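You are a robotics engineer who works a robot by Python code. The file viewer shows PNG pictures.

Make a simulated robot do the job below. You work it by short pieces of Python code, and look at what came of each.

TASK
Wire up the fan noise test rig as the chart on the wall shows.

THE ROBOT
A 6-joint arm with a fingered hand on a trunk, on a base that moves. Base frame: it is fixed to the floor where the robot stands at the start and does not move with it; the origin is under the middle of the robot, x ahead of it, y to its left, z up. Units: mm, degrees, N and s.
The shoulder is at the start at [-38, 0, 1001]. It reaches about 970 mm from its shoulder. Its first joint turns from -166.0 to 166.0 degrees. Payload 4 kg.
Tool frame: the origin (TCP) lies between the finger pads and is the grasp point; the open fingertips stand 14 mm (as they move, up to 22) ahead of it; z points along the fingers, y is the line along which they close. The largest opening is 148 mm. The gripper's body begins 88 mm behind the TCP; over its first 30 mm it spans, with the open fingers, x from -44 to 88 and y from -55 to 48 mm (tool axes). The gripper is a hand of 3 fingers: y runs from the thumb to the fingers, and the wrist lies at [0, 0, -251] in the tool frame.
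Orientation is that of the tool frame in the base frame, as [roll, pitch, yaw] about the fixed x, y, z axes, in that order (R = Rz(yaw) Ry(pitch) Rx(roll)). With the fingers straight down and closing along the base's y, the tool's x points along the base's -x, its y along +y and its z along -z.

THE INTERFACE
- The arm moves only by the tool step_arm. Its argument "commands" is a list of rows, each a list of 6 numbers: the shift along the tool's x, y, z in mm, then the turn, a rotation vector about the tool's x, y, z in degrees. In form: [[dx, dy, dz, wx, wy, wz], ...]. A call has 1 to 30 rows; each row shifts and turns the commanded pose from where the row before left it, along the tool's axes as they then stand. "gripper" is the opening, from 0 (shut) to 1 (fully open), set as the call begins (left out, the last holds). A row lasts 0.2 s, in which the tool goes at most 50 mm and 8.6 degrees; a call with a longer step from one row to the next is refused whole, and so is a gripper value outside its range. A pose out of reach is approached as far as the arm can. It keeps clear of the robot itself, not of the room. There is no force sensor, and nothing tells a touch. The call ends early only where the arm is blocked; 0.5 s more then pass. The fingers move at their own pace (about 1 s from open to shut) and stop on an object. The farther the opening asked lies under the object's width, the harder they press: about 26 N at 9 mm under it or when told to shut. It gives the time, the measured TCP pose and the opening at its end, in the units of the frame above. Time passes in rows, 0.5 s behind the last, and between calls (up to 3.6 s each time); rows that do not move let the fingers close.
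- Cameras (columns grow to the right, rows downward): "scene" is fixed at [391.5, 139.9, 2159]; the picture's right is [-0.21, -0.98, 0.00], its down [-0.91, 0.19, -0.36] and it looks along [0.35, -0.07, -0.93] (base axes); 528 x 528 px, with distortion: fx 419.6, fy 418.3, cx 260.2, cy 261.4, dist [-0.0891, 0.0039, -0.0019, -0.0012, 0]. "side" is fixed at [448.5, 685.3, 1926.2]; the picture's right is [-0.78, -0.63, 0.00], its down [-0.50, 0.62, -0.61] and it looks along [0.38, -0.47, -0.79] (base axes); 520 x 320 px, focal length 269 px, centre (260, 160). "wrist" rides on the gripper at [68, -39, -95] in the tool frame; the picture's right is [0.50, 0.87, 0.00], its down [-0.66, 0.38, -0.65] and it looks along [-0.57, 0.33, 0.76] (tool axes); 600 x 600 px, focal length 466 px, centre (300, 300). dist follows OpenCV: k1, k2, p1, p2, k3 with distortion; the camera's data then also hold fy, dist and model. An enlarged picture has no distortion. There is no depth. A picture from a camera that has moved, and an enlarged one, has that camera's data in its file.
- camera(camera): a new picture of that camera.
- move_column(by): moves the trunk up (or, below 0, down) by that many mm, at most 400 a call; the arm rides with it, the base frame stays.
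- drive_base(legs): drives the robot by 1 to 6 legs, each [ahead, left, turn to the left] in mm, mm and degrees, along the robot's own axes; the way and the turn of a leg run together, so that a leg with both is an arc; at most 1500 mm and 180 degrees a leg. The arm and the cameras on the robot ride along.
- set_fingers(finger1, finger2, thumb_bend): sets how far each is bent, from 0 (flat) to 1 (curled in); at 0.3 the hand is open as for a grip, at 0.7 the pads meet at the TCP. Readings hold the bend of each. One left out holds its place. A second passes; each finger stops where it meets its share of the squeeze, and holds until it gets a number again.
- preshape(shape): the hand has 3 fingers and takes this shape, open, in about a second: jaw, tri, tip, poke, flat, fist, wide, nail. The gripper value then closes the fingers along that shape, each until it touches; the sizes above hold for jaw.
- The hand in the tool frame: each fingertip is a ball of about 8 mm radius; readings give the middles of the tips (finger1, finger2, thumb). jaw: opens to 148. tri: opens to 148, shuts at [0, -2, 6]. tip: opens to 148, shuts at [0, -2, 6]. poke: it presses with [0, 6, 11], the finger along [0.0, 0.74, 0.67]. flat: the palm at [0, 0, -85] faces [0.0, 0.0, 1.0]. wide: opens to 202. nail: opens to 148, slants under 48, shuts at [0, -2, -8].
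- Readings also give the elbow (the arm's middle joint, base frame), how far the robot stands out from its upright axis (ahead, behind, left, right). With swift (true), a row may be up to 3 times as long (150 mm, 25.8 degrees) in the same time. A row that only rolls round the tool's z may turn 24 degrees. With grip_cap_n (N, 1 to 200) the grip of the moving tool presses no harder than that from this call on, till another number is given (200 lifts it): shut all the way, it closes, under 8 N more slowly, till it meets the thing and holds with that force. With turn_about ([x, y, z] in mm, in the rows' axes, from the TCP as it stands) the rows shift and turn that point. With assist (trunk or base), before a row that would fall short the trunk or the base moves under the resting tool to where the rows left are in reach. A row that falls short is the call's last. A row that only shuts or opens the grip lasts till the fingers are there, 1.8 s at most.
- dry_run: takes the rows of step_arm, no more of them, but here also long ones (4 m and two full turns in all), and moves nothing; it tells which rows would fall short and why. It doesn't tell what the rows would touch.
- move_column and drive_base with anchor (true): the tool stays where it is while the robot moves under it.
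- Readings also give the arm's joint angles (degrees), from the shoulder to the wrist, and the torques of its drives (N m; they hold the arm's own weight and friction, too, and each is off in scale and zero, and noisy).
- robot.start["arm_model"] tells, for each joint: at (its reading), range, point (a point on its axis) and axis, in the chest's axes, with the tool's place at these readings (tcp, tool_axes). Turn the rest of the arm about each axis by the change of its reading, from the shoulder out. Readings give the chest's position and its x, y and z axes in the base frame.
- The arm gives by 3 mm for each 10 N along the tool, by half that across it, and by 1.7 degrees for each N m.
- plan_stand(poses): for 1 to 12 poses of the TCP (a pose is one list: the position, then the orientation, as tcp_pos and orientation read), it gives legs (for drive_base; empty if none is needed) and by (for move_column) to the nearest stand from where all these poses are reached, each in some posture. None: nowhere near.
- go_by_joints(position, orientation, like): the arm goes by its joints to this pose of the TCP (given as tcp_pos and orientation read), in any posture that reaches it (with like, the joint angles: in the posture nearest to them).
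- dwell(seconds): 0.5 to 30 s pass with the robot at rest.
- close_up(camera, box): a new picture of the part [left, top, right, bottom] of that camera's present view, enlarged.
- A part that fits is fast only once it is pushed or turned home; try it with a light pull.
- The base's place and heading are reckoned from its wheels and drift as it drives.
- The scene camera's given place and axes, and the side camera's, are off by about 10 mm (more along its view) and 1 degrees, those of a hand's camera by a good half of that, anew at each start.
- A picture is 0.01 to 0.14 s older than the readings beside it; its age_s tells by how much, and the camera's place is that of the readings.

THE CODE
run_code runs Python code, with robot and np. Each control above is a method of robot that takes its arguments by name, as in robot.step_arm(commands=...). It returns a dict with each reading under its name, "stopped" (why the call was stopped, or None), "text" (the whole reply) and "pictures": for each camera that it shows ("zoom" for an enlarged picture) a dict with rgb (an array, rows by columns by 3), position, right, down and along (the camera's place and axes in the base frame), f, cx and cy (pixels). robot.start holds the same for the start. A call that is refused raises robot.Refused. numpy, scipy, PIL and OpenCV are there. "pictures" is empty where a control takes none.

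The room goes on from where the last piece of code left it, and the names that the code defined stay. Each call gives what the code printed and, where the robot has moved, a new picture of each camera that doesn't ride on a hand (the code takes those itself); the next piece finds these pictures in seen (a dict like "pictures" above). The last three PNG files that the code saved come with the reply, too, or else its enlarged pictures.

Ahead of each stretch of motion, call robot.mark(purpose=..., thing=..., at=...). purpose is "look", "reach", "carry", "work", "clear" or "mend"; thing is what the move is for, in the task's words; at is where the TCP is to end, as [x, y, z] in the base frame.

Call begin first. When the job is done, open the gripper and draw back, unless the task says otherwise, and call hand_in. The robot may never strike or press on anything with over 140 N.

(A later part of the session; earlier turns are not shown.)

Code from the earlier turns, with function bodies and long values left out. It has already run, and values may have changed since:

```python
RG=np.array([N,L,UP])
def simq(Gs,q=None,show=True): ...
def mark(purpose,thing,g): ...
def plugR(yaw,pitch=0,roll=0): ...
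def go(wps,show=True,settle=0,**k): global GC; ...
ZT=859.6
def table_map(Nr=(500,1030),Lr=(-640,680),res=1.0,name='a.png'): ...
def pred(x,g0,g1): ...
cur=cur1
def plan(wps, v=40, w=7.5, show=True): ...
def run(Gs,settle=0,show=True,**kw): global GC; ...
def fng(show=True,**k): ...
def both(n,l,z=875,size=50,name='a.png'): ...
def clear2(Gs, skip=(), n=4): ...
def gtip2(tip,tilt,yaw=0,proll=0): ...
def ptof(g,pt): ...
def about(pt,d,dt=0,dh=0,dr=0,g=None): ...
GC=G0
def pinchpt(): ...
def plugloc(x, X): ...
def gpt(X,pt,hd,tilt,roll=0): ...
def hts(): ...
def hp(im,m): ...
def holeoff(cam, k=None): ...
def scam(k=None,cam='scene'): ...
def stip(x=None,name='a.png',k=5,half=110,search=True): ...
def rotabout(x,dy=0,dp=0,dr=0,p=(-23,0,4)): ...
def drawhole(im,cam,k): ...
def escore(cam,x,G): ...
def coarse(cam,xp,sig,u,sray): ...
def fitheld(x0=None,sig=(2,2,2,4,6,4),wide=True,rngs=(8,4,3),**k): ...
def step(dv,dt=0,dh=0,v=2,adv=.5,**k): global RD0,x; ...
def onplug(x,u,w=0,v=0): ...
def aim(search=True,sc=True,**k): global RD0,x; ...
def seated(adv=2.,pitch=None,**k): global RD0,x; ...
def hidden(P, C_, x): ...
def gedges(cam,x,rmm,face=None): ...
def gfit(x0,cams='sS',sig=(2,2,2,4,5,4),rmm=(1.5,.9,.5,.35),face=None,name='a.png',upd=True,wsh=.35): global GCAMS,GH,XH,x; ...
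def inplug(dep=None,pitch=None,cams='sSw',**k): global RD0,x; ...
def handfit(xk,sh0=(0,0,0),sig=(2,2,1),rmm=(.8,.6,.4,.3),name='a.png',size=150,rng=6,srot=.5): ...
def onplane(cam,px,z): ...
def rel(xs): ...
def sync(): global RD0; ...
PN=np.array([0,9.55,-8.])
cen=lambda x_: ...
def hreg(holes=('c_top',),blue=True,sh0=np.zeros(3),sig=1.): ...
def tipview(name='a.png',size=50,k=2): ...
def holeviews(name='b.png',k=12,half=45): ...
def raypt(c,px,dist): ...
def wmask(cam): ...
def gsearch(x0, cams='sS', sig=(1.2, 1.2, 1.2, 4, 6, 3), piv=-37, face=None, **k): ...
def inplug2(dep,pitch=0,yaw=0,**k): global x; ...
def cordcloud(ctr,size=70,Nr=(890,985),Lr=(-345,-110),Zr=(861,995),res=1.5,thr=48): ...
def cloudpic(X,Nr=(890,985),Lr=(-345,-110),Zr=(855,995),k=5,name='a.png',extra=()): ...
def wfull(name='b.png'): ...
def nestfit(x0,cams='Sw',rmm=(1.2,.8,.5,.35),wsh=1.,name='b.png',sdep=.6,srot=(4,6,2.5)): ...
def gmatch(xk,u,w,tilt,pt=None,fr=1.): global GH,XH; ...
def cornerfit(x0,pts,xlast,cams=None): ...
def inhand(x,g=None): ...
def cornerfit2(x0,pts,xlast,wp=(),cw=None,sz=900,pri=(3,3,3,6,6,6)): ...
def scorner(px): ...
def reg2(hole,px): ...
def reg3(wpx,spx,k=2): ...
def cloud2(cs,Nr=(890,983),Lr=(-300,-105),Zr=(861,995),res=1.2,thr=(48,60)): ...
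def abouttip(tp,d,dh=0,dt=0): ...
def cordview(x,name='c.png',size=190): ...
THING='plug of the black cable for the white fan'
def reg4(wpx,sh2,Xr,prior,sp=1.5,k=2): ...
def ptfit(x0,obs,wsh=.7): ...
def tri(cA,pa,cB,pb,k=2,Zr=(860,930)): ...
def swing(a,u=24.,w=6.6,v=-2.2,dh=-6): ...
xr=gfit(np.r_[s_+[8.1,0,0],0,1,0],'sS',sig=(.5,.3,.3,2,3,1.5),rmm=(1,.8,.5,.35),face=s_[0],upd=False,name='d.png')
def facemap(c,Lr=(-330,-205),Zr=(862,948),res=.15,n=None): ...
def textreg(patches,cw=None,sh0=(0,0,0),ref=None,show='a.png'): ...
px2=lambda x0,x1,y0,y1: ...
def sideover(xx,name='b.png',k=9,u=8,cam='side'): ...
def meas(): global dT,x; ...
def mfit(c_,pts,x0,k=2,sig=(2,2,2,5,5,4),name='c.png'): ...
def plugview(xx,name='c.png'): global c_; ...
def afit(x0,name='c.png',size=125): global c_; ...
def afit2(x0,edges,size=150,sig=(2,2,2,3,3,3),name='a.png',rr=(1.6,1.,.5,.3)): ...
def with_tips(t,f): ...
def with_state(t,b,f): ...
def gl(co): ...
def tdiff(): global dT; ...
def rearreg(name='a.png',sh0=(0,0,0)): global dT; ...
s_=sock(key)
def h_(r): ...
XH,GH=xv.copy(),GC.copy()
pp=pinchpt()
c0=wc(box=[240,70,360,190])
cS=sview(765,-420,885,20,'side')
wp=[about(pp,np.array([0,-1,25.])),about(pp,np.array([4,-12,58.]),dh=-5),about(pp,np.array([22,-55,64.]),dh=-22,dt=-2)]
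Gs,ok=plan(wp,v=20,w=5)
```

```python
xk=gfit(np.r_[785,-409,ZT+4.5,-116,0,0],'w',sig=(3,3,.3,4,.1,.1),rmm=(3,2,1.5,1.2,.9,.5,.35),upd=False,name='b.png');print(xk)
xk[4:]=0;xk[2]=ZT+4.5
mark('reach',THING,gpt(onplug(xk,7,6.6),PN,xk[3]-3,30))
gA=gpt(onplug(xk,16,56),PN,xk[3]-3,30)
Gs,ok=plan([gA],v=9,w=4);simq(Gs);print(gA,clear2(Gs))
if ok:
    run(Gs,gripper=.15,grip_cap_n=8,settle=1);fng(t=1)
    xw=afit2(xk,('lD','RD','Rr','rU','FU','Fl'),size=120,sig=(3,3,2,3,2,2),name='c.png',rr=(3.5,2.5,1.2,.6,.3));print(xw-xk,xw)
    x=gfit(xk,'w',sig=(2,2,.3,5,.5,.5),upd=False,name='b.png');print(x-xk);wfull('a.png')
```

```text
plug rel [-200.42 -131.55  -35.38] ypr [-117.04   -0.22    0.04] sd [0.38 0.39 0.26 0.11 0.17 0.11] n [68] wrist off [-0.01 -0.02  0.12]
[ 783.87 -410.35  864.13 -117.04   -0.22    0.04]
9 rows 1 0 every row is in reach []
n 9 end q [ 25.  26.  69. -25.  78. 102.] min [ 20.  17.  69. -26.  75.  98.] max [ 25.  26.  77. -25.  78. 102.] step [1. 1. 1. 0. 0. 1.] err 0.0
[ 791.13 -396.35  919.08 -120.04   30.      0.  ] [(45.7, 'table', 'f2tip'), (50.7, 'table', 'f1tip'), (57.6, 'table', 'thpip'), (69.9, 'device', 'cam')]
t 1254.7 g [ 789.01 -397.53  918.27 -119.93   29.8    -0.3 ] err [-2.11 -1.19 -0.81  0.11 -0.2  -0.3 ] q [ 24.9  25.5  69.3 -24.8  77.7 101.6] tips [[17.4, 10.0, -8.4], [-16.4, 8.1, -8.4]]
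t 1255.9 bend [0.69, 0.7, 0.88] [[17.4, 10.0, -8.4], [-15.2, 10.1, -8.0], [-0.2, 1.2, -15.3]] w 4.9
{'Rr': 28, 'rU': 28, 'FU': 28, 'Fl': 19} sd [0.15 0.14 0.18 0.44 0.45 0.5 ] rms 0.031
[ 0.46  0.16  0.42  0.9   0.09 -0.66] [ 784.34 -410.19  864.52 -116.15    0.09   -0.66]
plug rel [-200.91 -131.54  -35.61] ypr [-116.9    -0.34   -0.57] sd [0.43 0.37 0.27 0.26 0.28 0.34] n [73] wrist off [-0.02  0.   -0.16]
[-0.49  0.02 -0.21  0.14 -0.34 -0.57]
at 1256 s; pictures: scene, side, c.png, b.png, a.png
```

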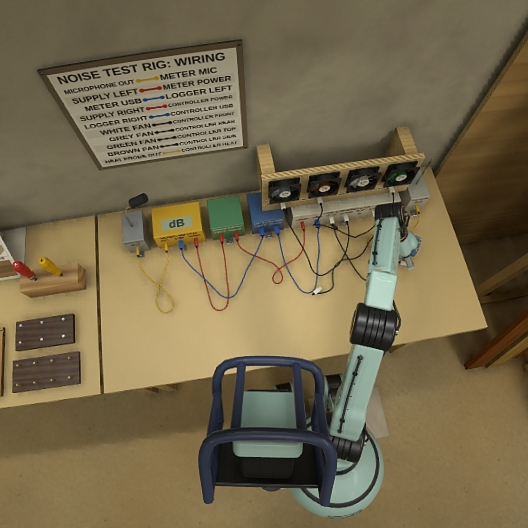

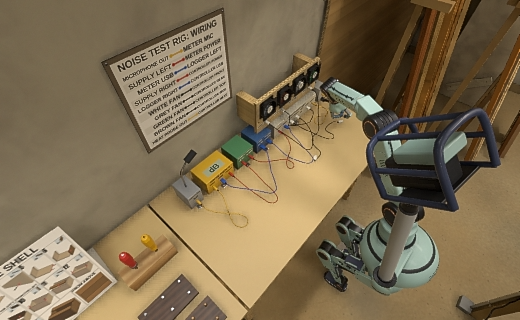

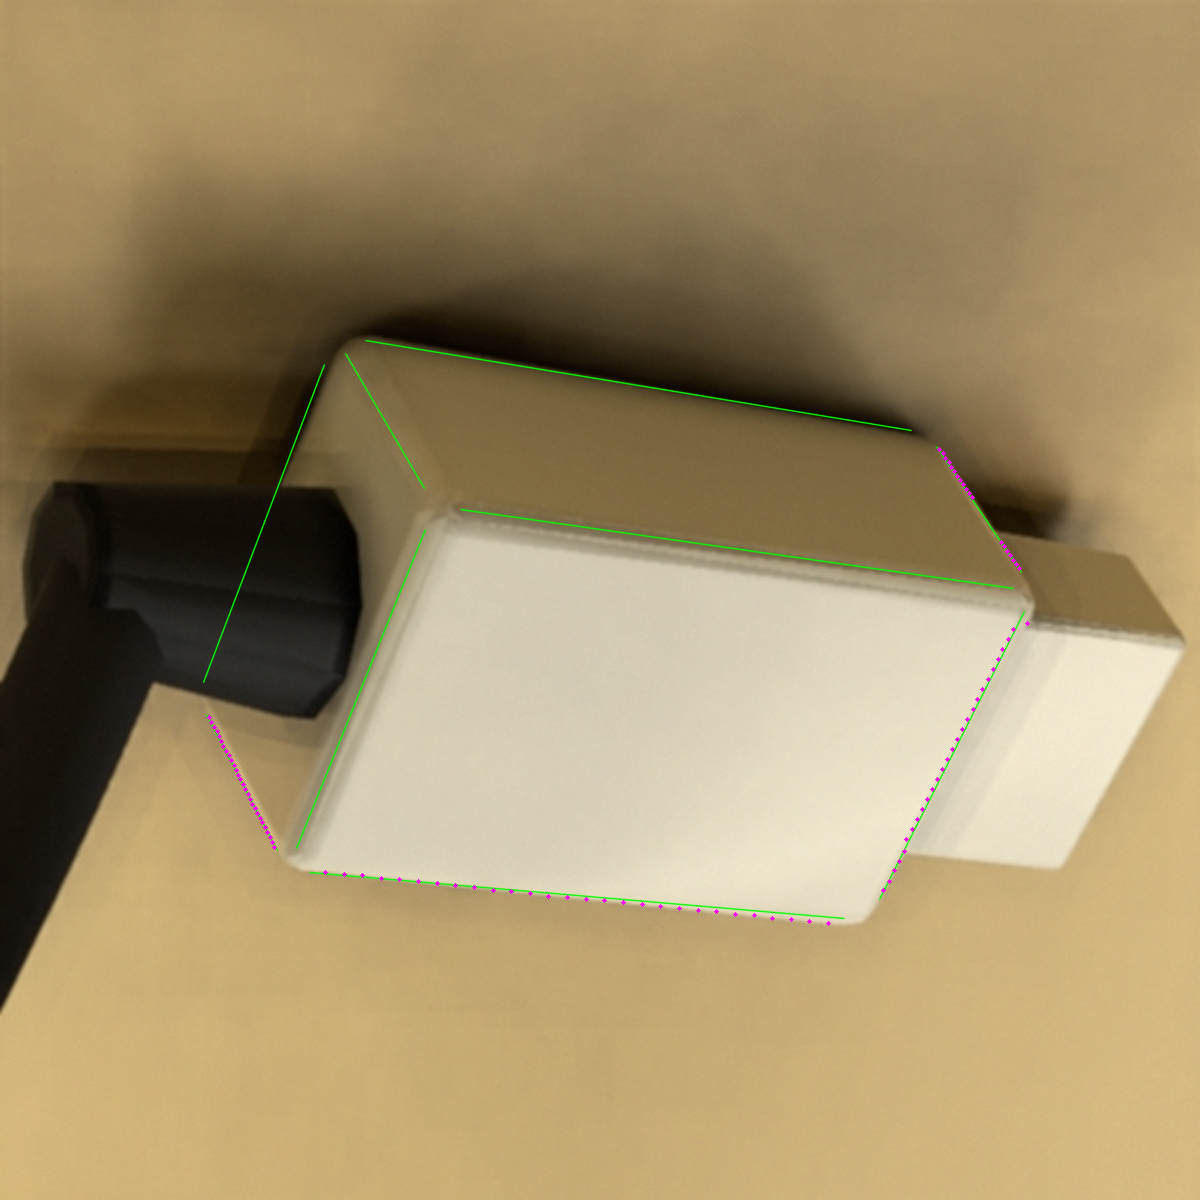

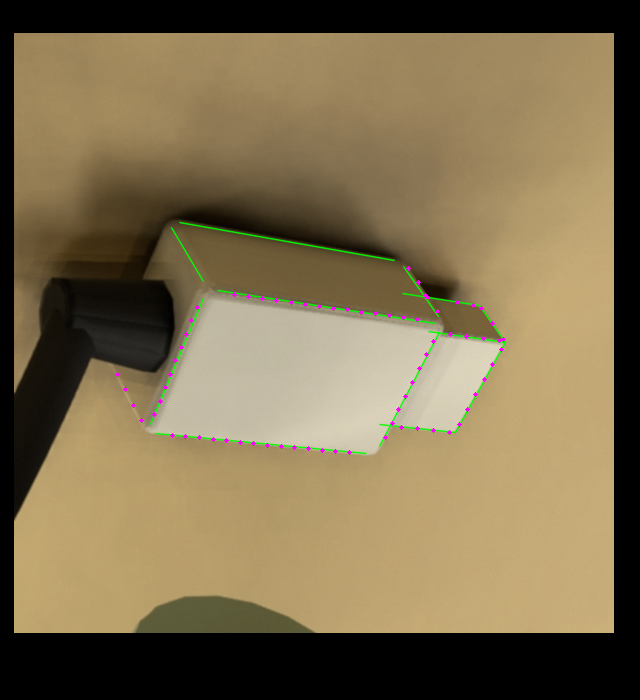

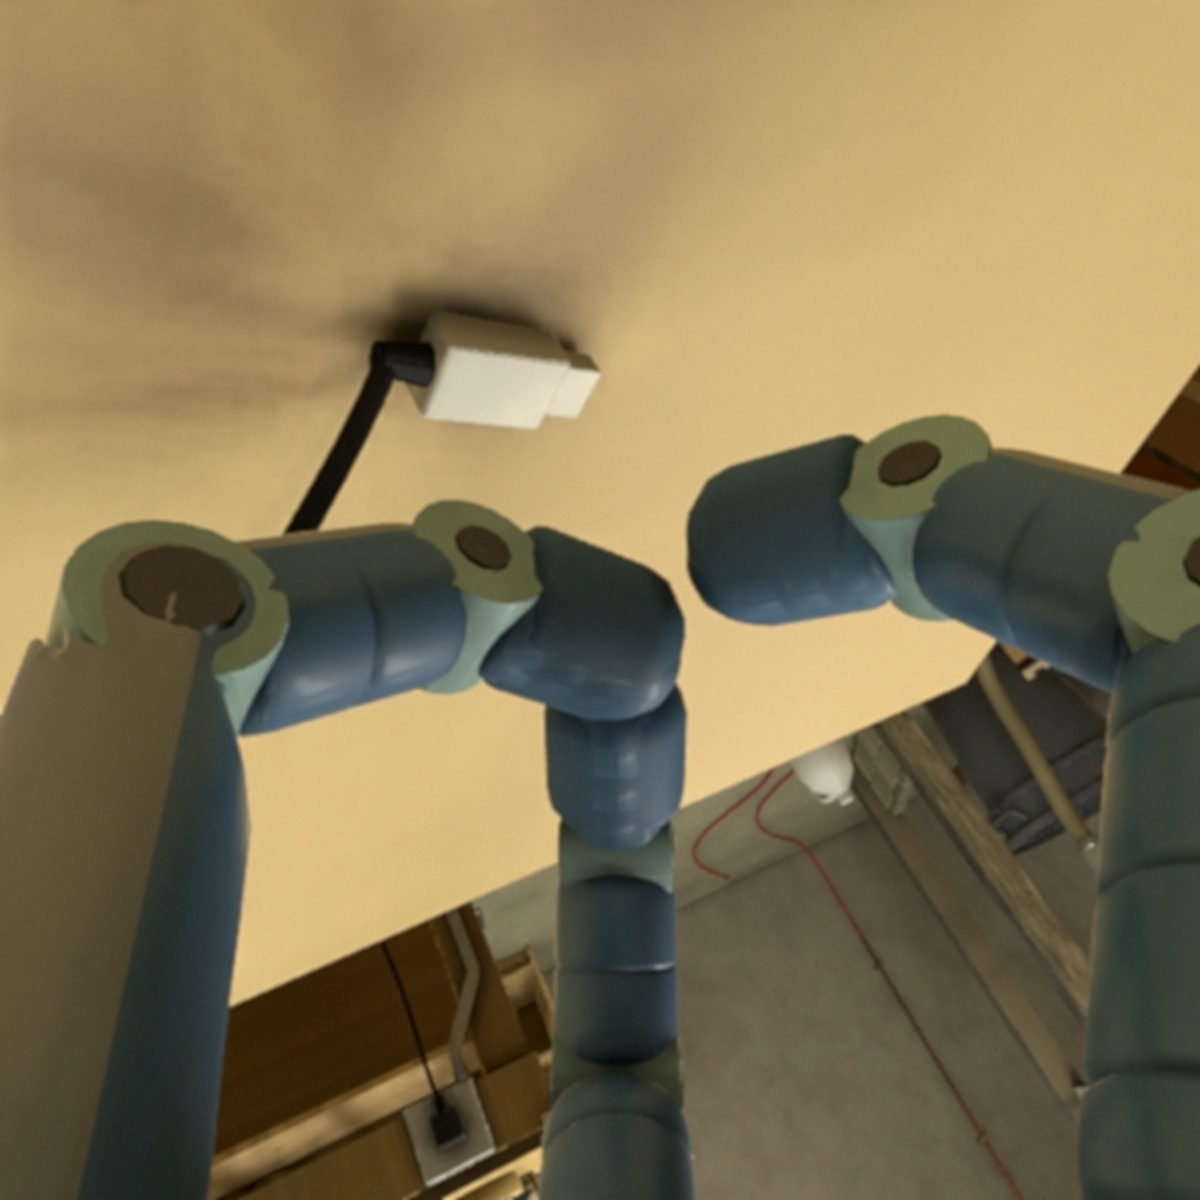

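```python
xk=np.r_[(x[:2]+xw[:2])/2,ZT+4.5,(x[3]+xw[3])/2,0,0]
gP=gpt(onplug(xk,7.2,7.0,-.2),PN,xk[3]-2,30);mark('reach',THING,gP)
go([gpt(onplug(xk,13,26),PN,xk[3]-2,30),gpt(onplug(xk,8.5,13),PN,xk[3]-2,30),gP],cmd=True,v=9,w=6,settle=1)
x=gfit(xk,'w',sig=(2,2,.3,5,.5,.5),upd=False);print(x-xk,rel(x),hts(),cur['bend']);wfull('b.png')
```

```text
t 1258.2 g [ 793.41 -390.49  868.88 -118.63   30.     -0.3 ] err [-1.3  -2.27 -1.2  -0.11  0.   -0.3 ] q [ 23.4  27.1  74.5 -25.9  71.5 104.9] tips [[17.4, 10.0, -8.4], [-15.2, 10.1, -8.0]]
plug rel [-199.48 -130.14  -35.33] ypr [-117.35   -0.64    1.06] sd [0.48 0.39 0.37 0.38 0.24 0.46] n [36] wrist off [0.03 0.03 0.38]
[ 0.95  1.32  0.08 -0.83 -0.64  1.06] [[9.3, 16.8, 7.0], [8.9, -15.8, 7.3]] [10.78 10.66 48.79] [0.69, 0.7, 1.0]
at 1258 s; pictures: scene, side, a.png, b.png
```

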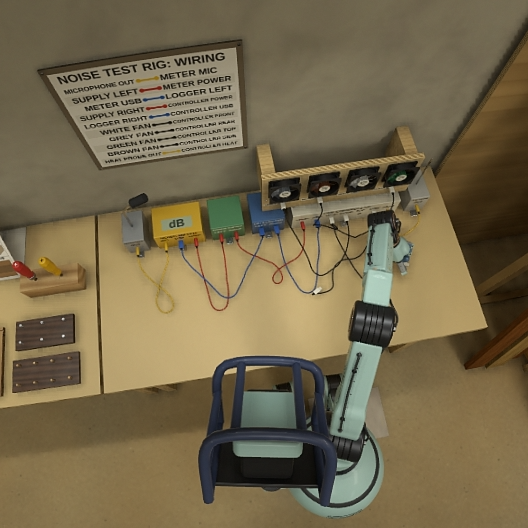

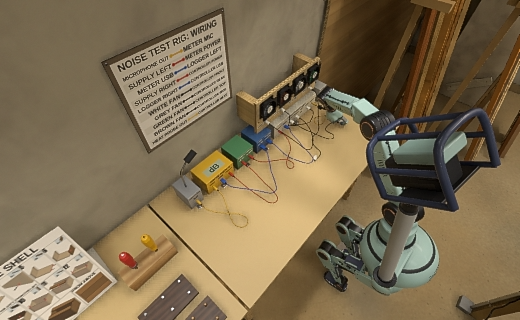

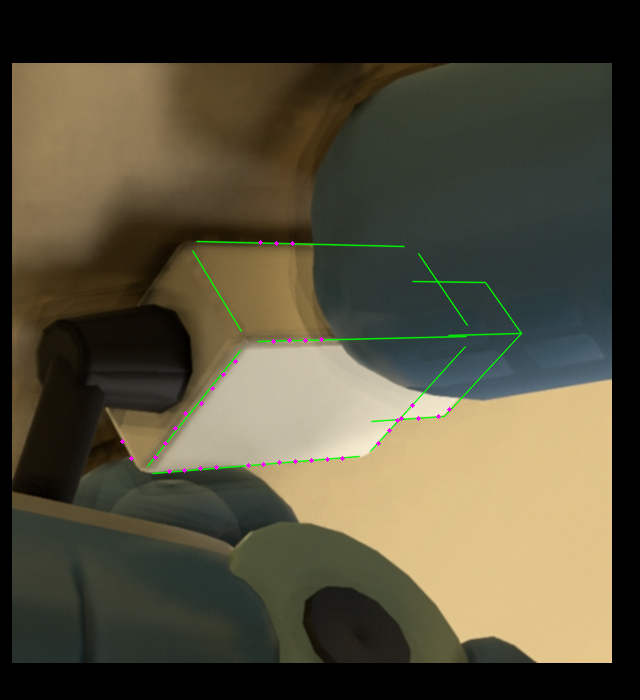

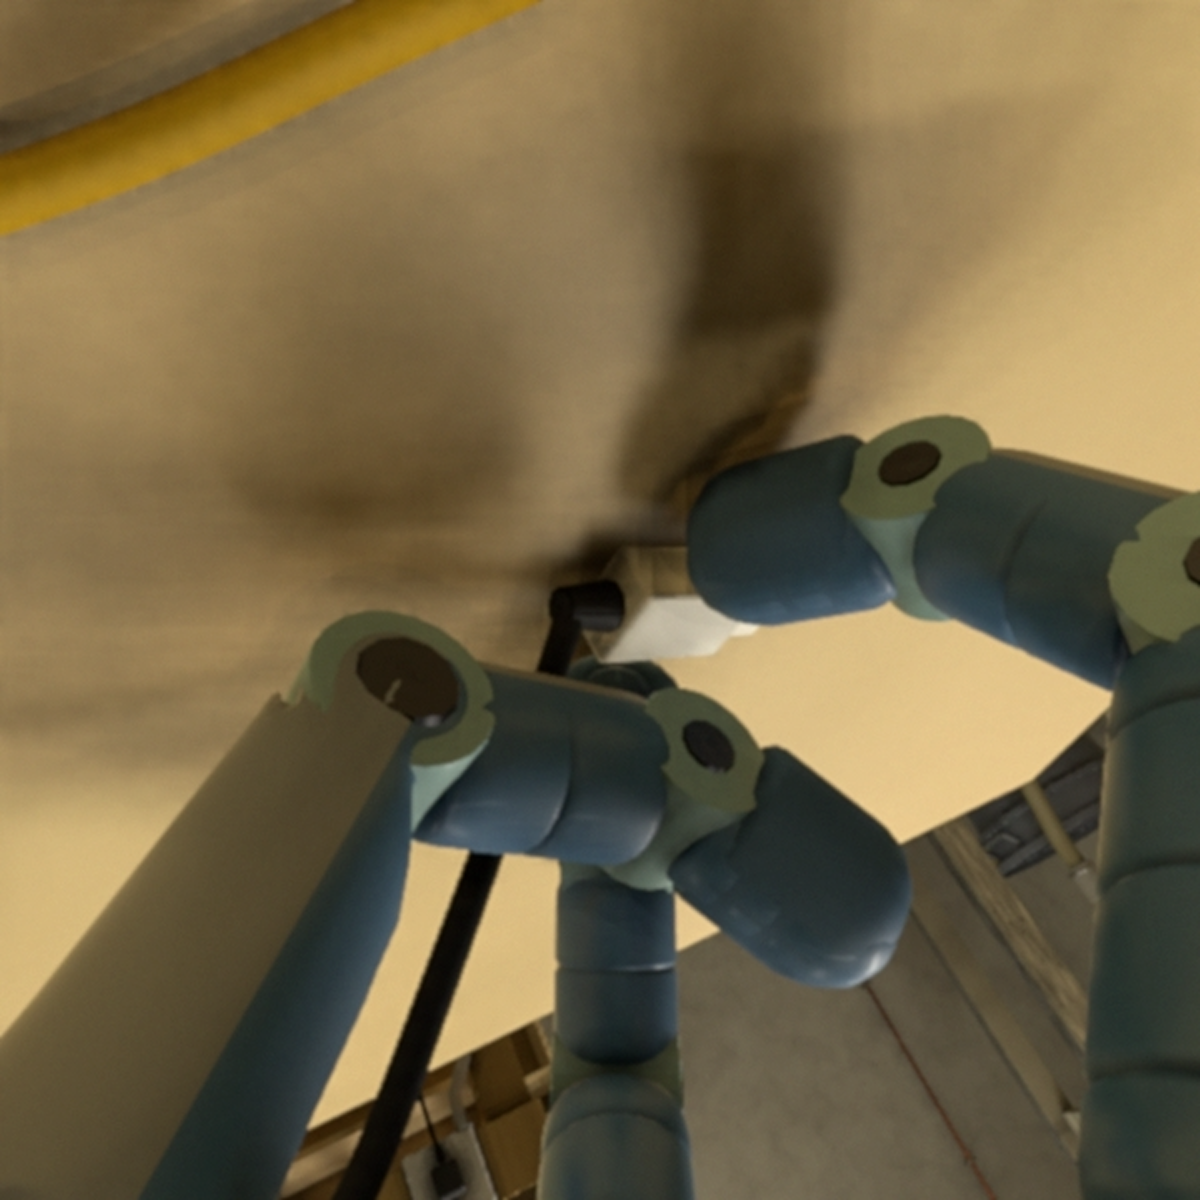

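```python
xk=np.r_[x[:2],ZT+4.5,x[3]+.3,0,0];Rb=RG@plugR(xk[3],0,0)
run(np.array([GC+np.r_[Rb@[-1.9,-.3,-.2],0,0,0]]))
fng(a=1,b=1);print(hts(),rel(xk))
x0=xk.copy();x0[:3]+=Rb@[-2.6,0,.5]
x=gfit(x0,'w',sig=(1.5,1.5,.5,3,3,3),rmm=(2,1.5,1.2,.9,.5,.35),wsh=.3);print(x,rel(x),plugloc(xk,x[:3]))
```

```text
t 1258.9 g [ 792.1  -388.45  869.48 -118.63   30.     -0.3 ] err [-3.21 -2.07 -0.4  -0.11  0.   -0.3 ] q [ 23.2  27.   74.6 -25.9  71.6 105.2] tips [[17.4, 10.0, -8.4], [-15.2, 10.1, -8.0]]
t 1260.0 bend [0.71, 0.72, 1.0] [[13.9, 7.2, -8.7], [-13.4, 5.5, -8.5], [0.2, 27.3, -42.2]] w 26.3
[10.36  9.48 49.49] [[4.9, 13.0, 6.2], [2.8, -14.3, 5.2]]
plug rel [-198.58 -127.02  -34.84] ypr [-119.03   -0.54    2.82] sd [0.51 0.34 0.32 0.34 0.33 0.74] n [27] wrist off [0.01 0.02 0.07]
[ 785.71 -405.82  864.67 -119.03   -0.54    2.82] [[7.6, 13.1, 4.8], [6.4, -14.2, 5.1]] [-3.19 -0.62  0.57]
at 1260 s; pictures: scene, side, a.png
```

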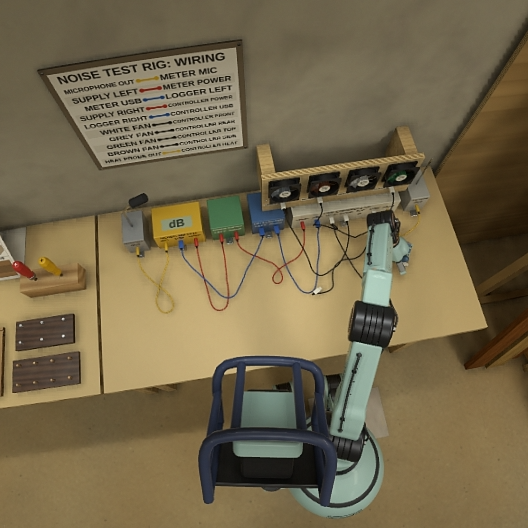

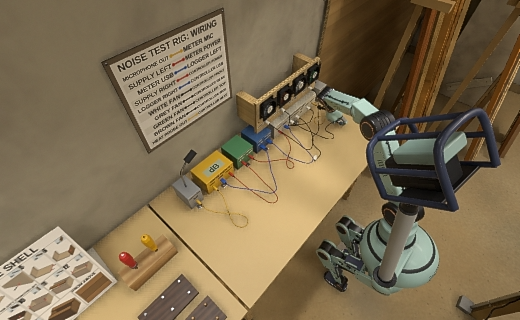

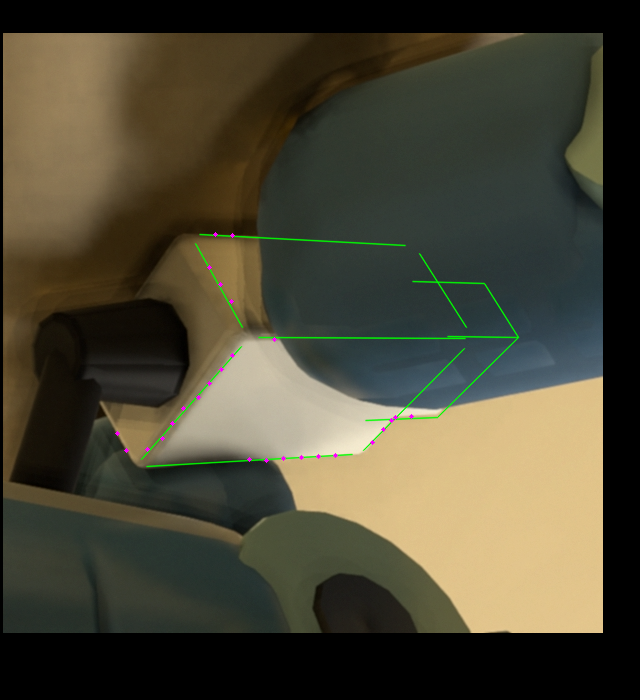

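```python
pp=pinchpt();mark('carry',THING,gpt(s_+[-25,0,7],pp,0,32))
go([about(pp,np.array([0,0,4.])),about(pp,np.array([0,0,12.])),about(pp,np.array([0,2,34.]),dh=4)],cmd=True,v=6,w=4,grip_cap_n=14);print(hts(),cur['joint torques'])
x=gfit(pred(XH,GH,GC),'w',sig=(1.5,1.5,1.5,3,4,3),rmm=(2,1.5,1.2,.9,.5,.35),wsh=.01,name='a.png');print(x,rel(x));wfull('b.png');both(790,-360,890,60,'c.png')
```

```text
t 1261.9 g [ 793.15 -385.3   903.87 -114.73   29.8    -0.2 ] err [-2.23 -0.86 -0.01 -0.21 -0.2  -0.2 ] q [ 23.3  24.   74.3 -25.9  72.7 100.3] tips [[13.9, 7.2, -8.7], [-13.4, 5.5, -8.5]]
[44.68 43.76 84.54] [3.5, -20.72, 0.51, -7.27, -0.43, 0.08, 0.1]
plug rel [-196.27 -125.5    -1.88] ypr [-113.59   -3.97   -2.29] sd [0.43 0.19 0.21 0.43 0.37 0.77] n [24] wrist off [ 0.  0. -0.]
[ 788.02 -404.3   897.63 -113.59   -3.97   -2.29] [[8.1, 12.5, 5.7], [6.3, -14.7, 3.5]]
at 1262 s; pictures: scene, side, a.png, b.png, c.png
```

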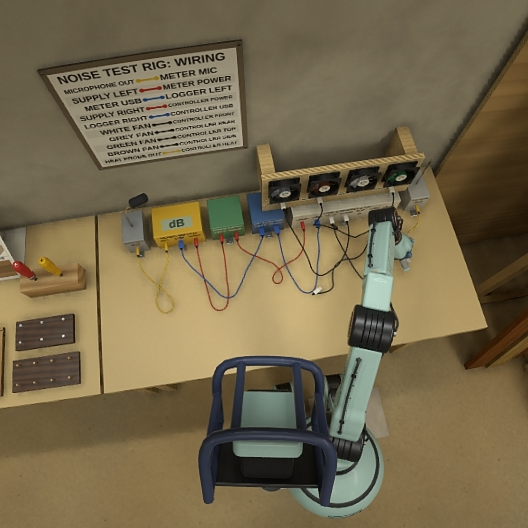

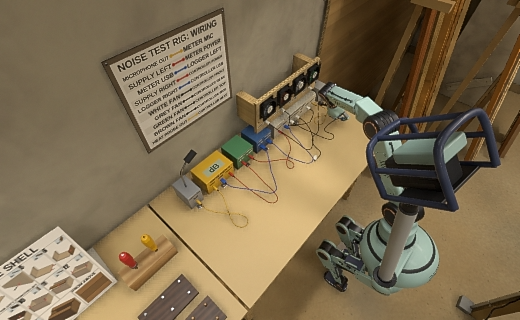

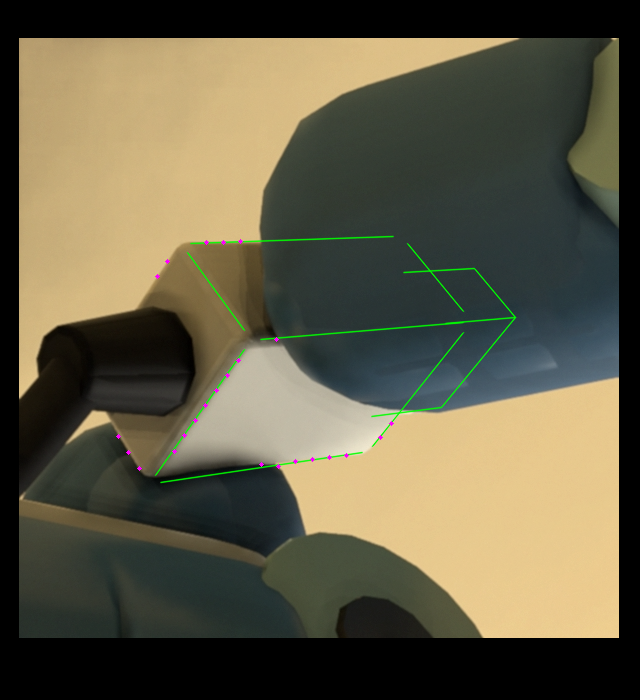

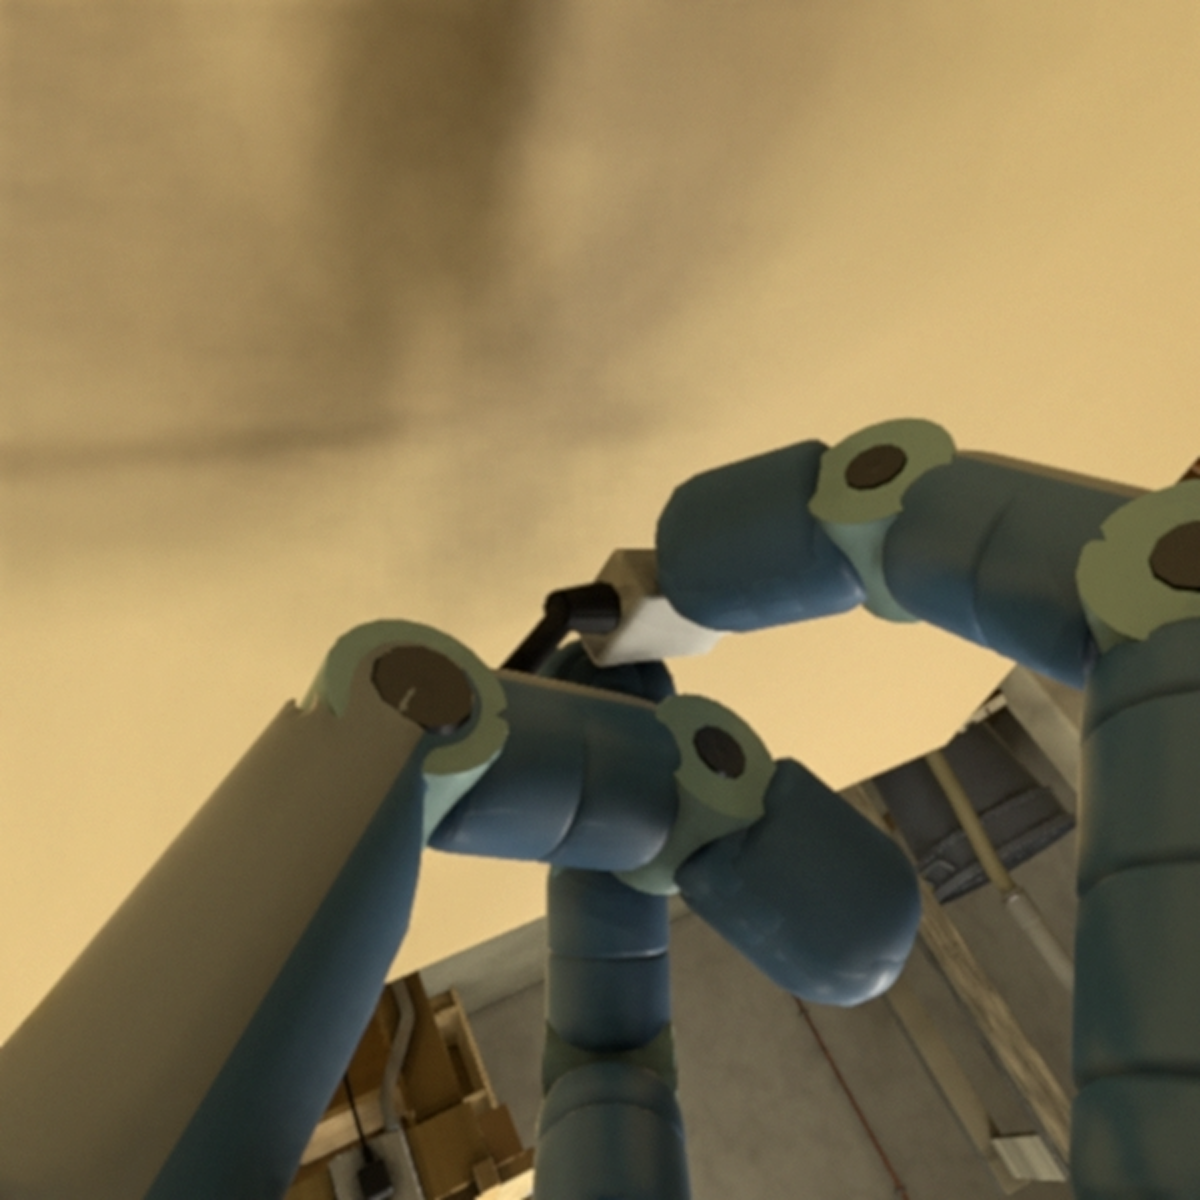

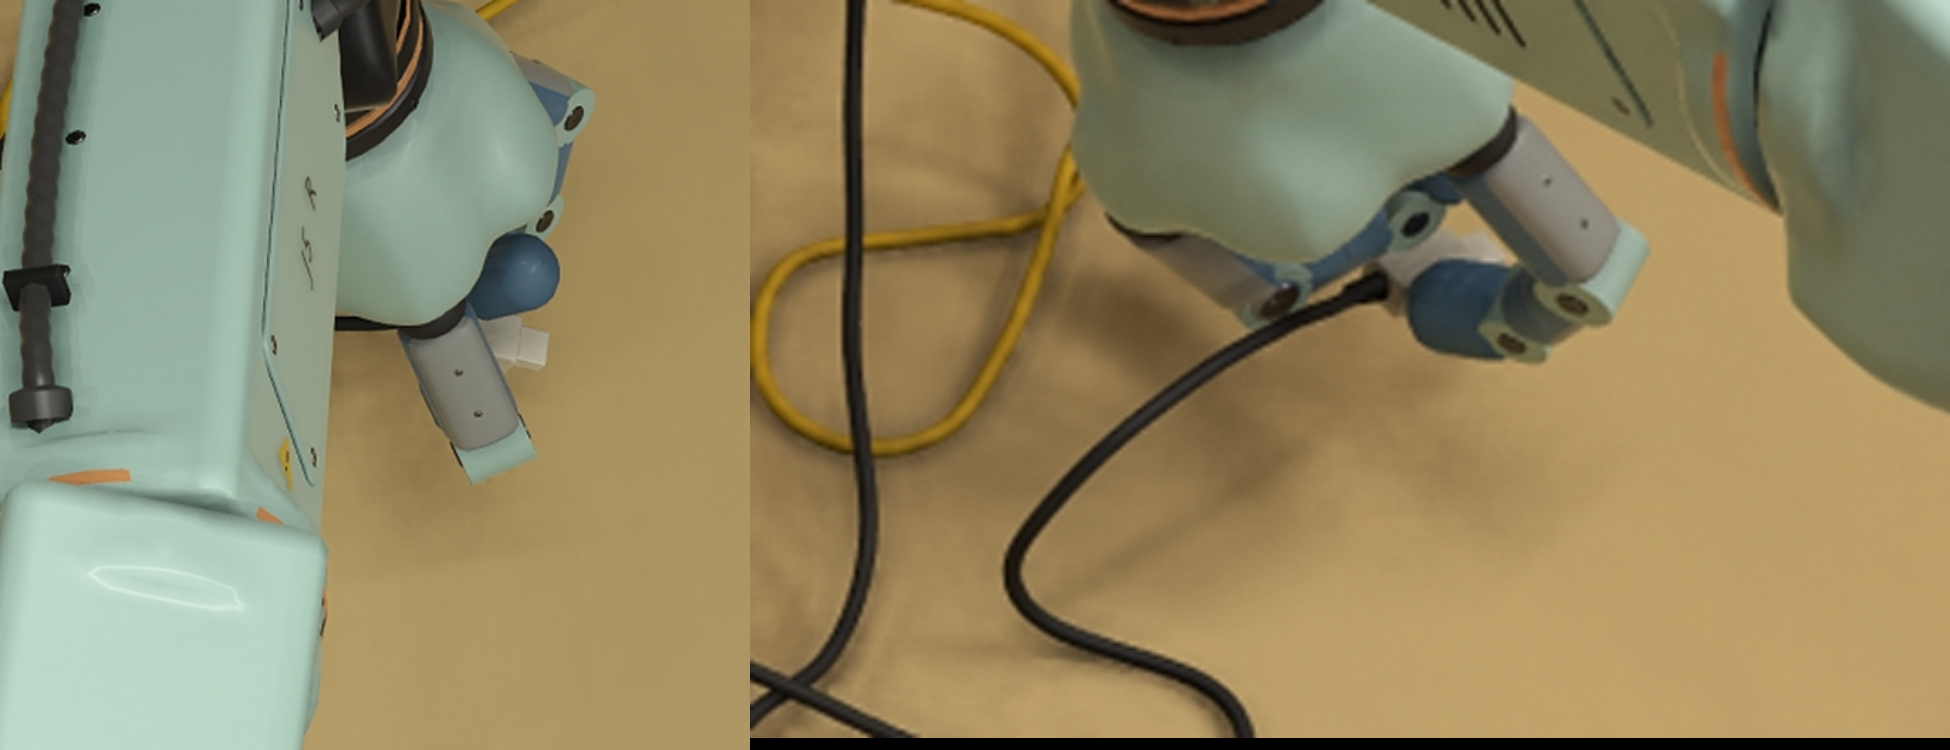

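```python
xo=x.copy();fng(a=1,b=1)
x=gfit(xo,'w',sig=(1.5,1.5,1.5,3,4,3),rmm=(2,1.5,1.2,.9,.5,.35),wsh=.01,name='a.png');print(x-xo,rel(x))
```

```text
t 1262.9 bend [0.7, 0.71, 1.0] [[14.3, 6.2, -5.1], [-11.6, 4.9, -4.5], [-0.7, 26.8, -42.4]] w 29.9
plug rel [-197.4  -127.28   -4.5 ] ypr [-114.82   -0.43   -2.17] sd [0.39 0.21 0.24 0.33 0.35 0.89] n [24] wrist off [-0. -0. -0.]
[-1.13 -1.77 -2.63 -1.24  3.54  0.12] [[7.0, 12.7, 6.0], [6.3, -13.1, 3.9]]
at 1263 s; pictures: scene, side, a.png
```

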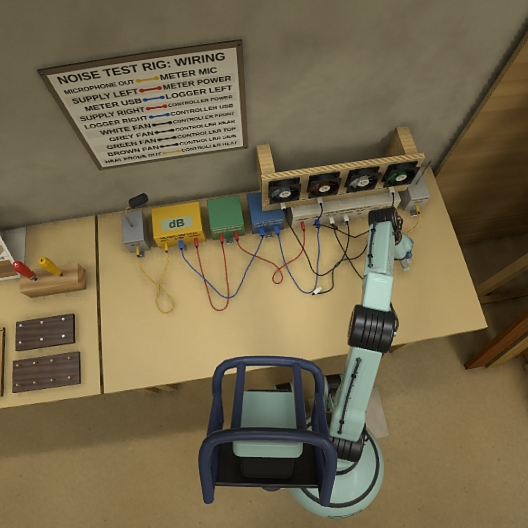

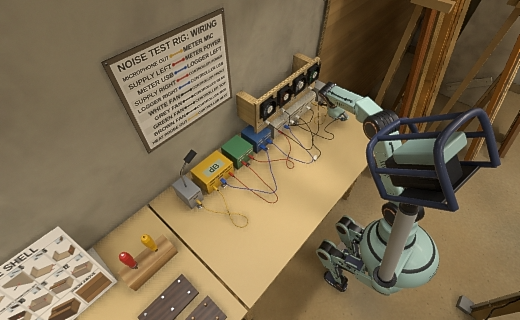

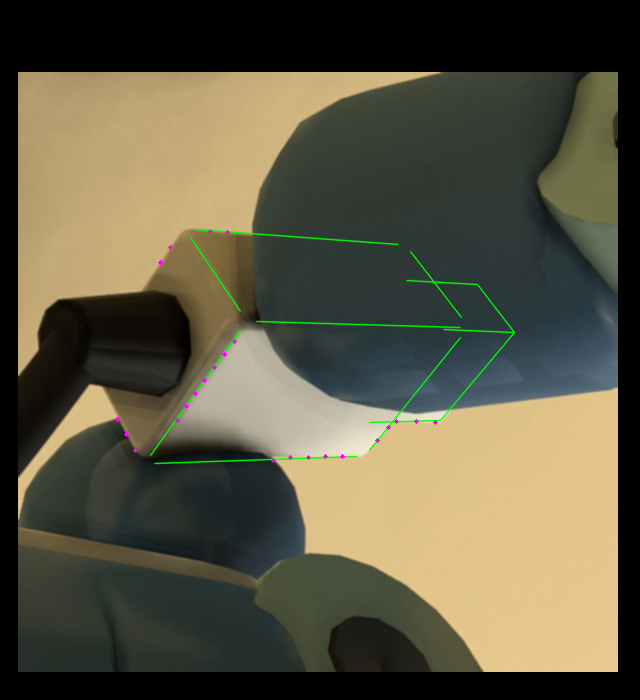

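```python
pp=pinchpt()
wp=[gpt(np.array([800,-372,945.]),pp,-100,30),gpt(np.array([832,-340,963.]),pp,-56,31),gpt(np.array([897,-294,970.]),pp,-18,35),gtip2(np.array([992,s_[1]-2,972.]),40,0,0),gtip2(np.array([974,s_[1]-2,955.]),35,0,0),gtip2(s_+[-5,-.5,2.5],30,0,-.8)]
Gs,ok=plan(wp,v=22,w=5.5);simq(Gs);print(clear2(Gs),len(Gs),wp[-1])
if ok:
    run(Gs,settle=1)
    x=gfit(pred(XH,GH,GC),'w',sig=(1.5,1.,1.,3,4,3),rmm=(2,1.5,1.2,.9,.5,.35),wsh=.01,name='d.png');print(rel(x),cur['joint torques'])
    sh2=handfit(xr,sh0=(-1,-1,0),sig=(1.5,1.5,1.5),rng=4.2,name='d.png',size=190,srot=1.)
    rearreg('a.png',sh2);xv=afit(x,'c.png');wfull('b.png')
```

```text
27 rows 1 0 every row is in reach []
n 27 end q [ 26.  22.  77.  27.  45. -39.] min [ 22.   5.  75. -26.  35. -46.] max [28. 22. 94. 37. 72. 98.] step [1. 3. 5. 6. 3. 9.] err 0.0
[(9.8, 'c_side', 'f2dip'), (12.4, 'c_rear', 'f1dip'), (14.8, 'device', 'f1dip'), (15.7, 'device', 'f2dip')] 27 [ 956.09 -280.89  910.84    0.29   30.      1.37]
t 1268.6 g [ 955.26 -281.28  909.87    0.37   29.9     1.3 ] err [-0.83 -0.39 -0.97  0.08 -0.1  -0.07] q [ 25.9  21.8  77.4  27.3  44.4 -39.6] tips [[14.3, 6.2, -5.1], [-11.6, 4.9, -4.5]]
plug rel [-3.99 -1.16  2.16] ypr [0.09 2.72 1.21] sd [0.3  0.26 0.24 0.29 0.31 0.71] n [30] wrist off [ 0. -0. -0.]
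[[6.4, 13.6, 7.2], [5.6, -12.3, 6.0]] [3.21, -20.52, 0.22, -7.59, 0.28, -0.46, 0.07]
hand shift [-0.61  1.2  -0.04] rot [-0.06  1.47  1.24] ray [ 0.85 -0.12 -0.52] n 42
{'lD': 28, 'RD': 13, 'Rr': 28, 'rU': 28, 'FU': 28, 'Fl': 28} sd [0.18 0.02 0.08 0.11 0.19 0.22] rms 0.007
rear ypr [-0.13 -1.14 -0.82] hand shift [ 1.59  0.73 -0.94]
tip [-2.19 -0.56  1.25] ypr [0.18 3.16 1.23] {'lD': 7, 'RD': 12, 'Rr': 24, 'rU': 16, 'FU': 8} [[6.3, 13.8, 7.3], [5.4, -12.1, 6.2]]
at 1269 s; pictures: scene, side, a.png, c.png, b.png
```

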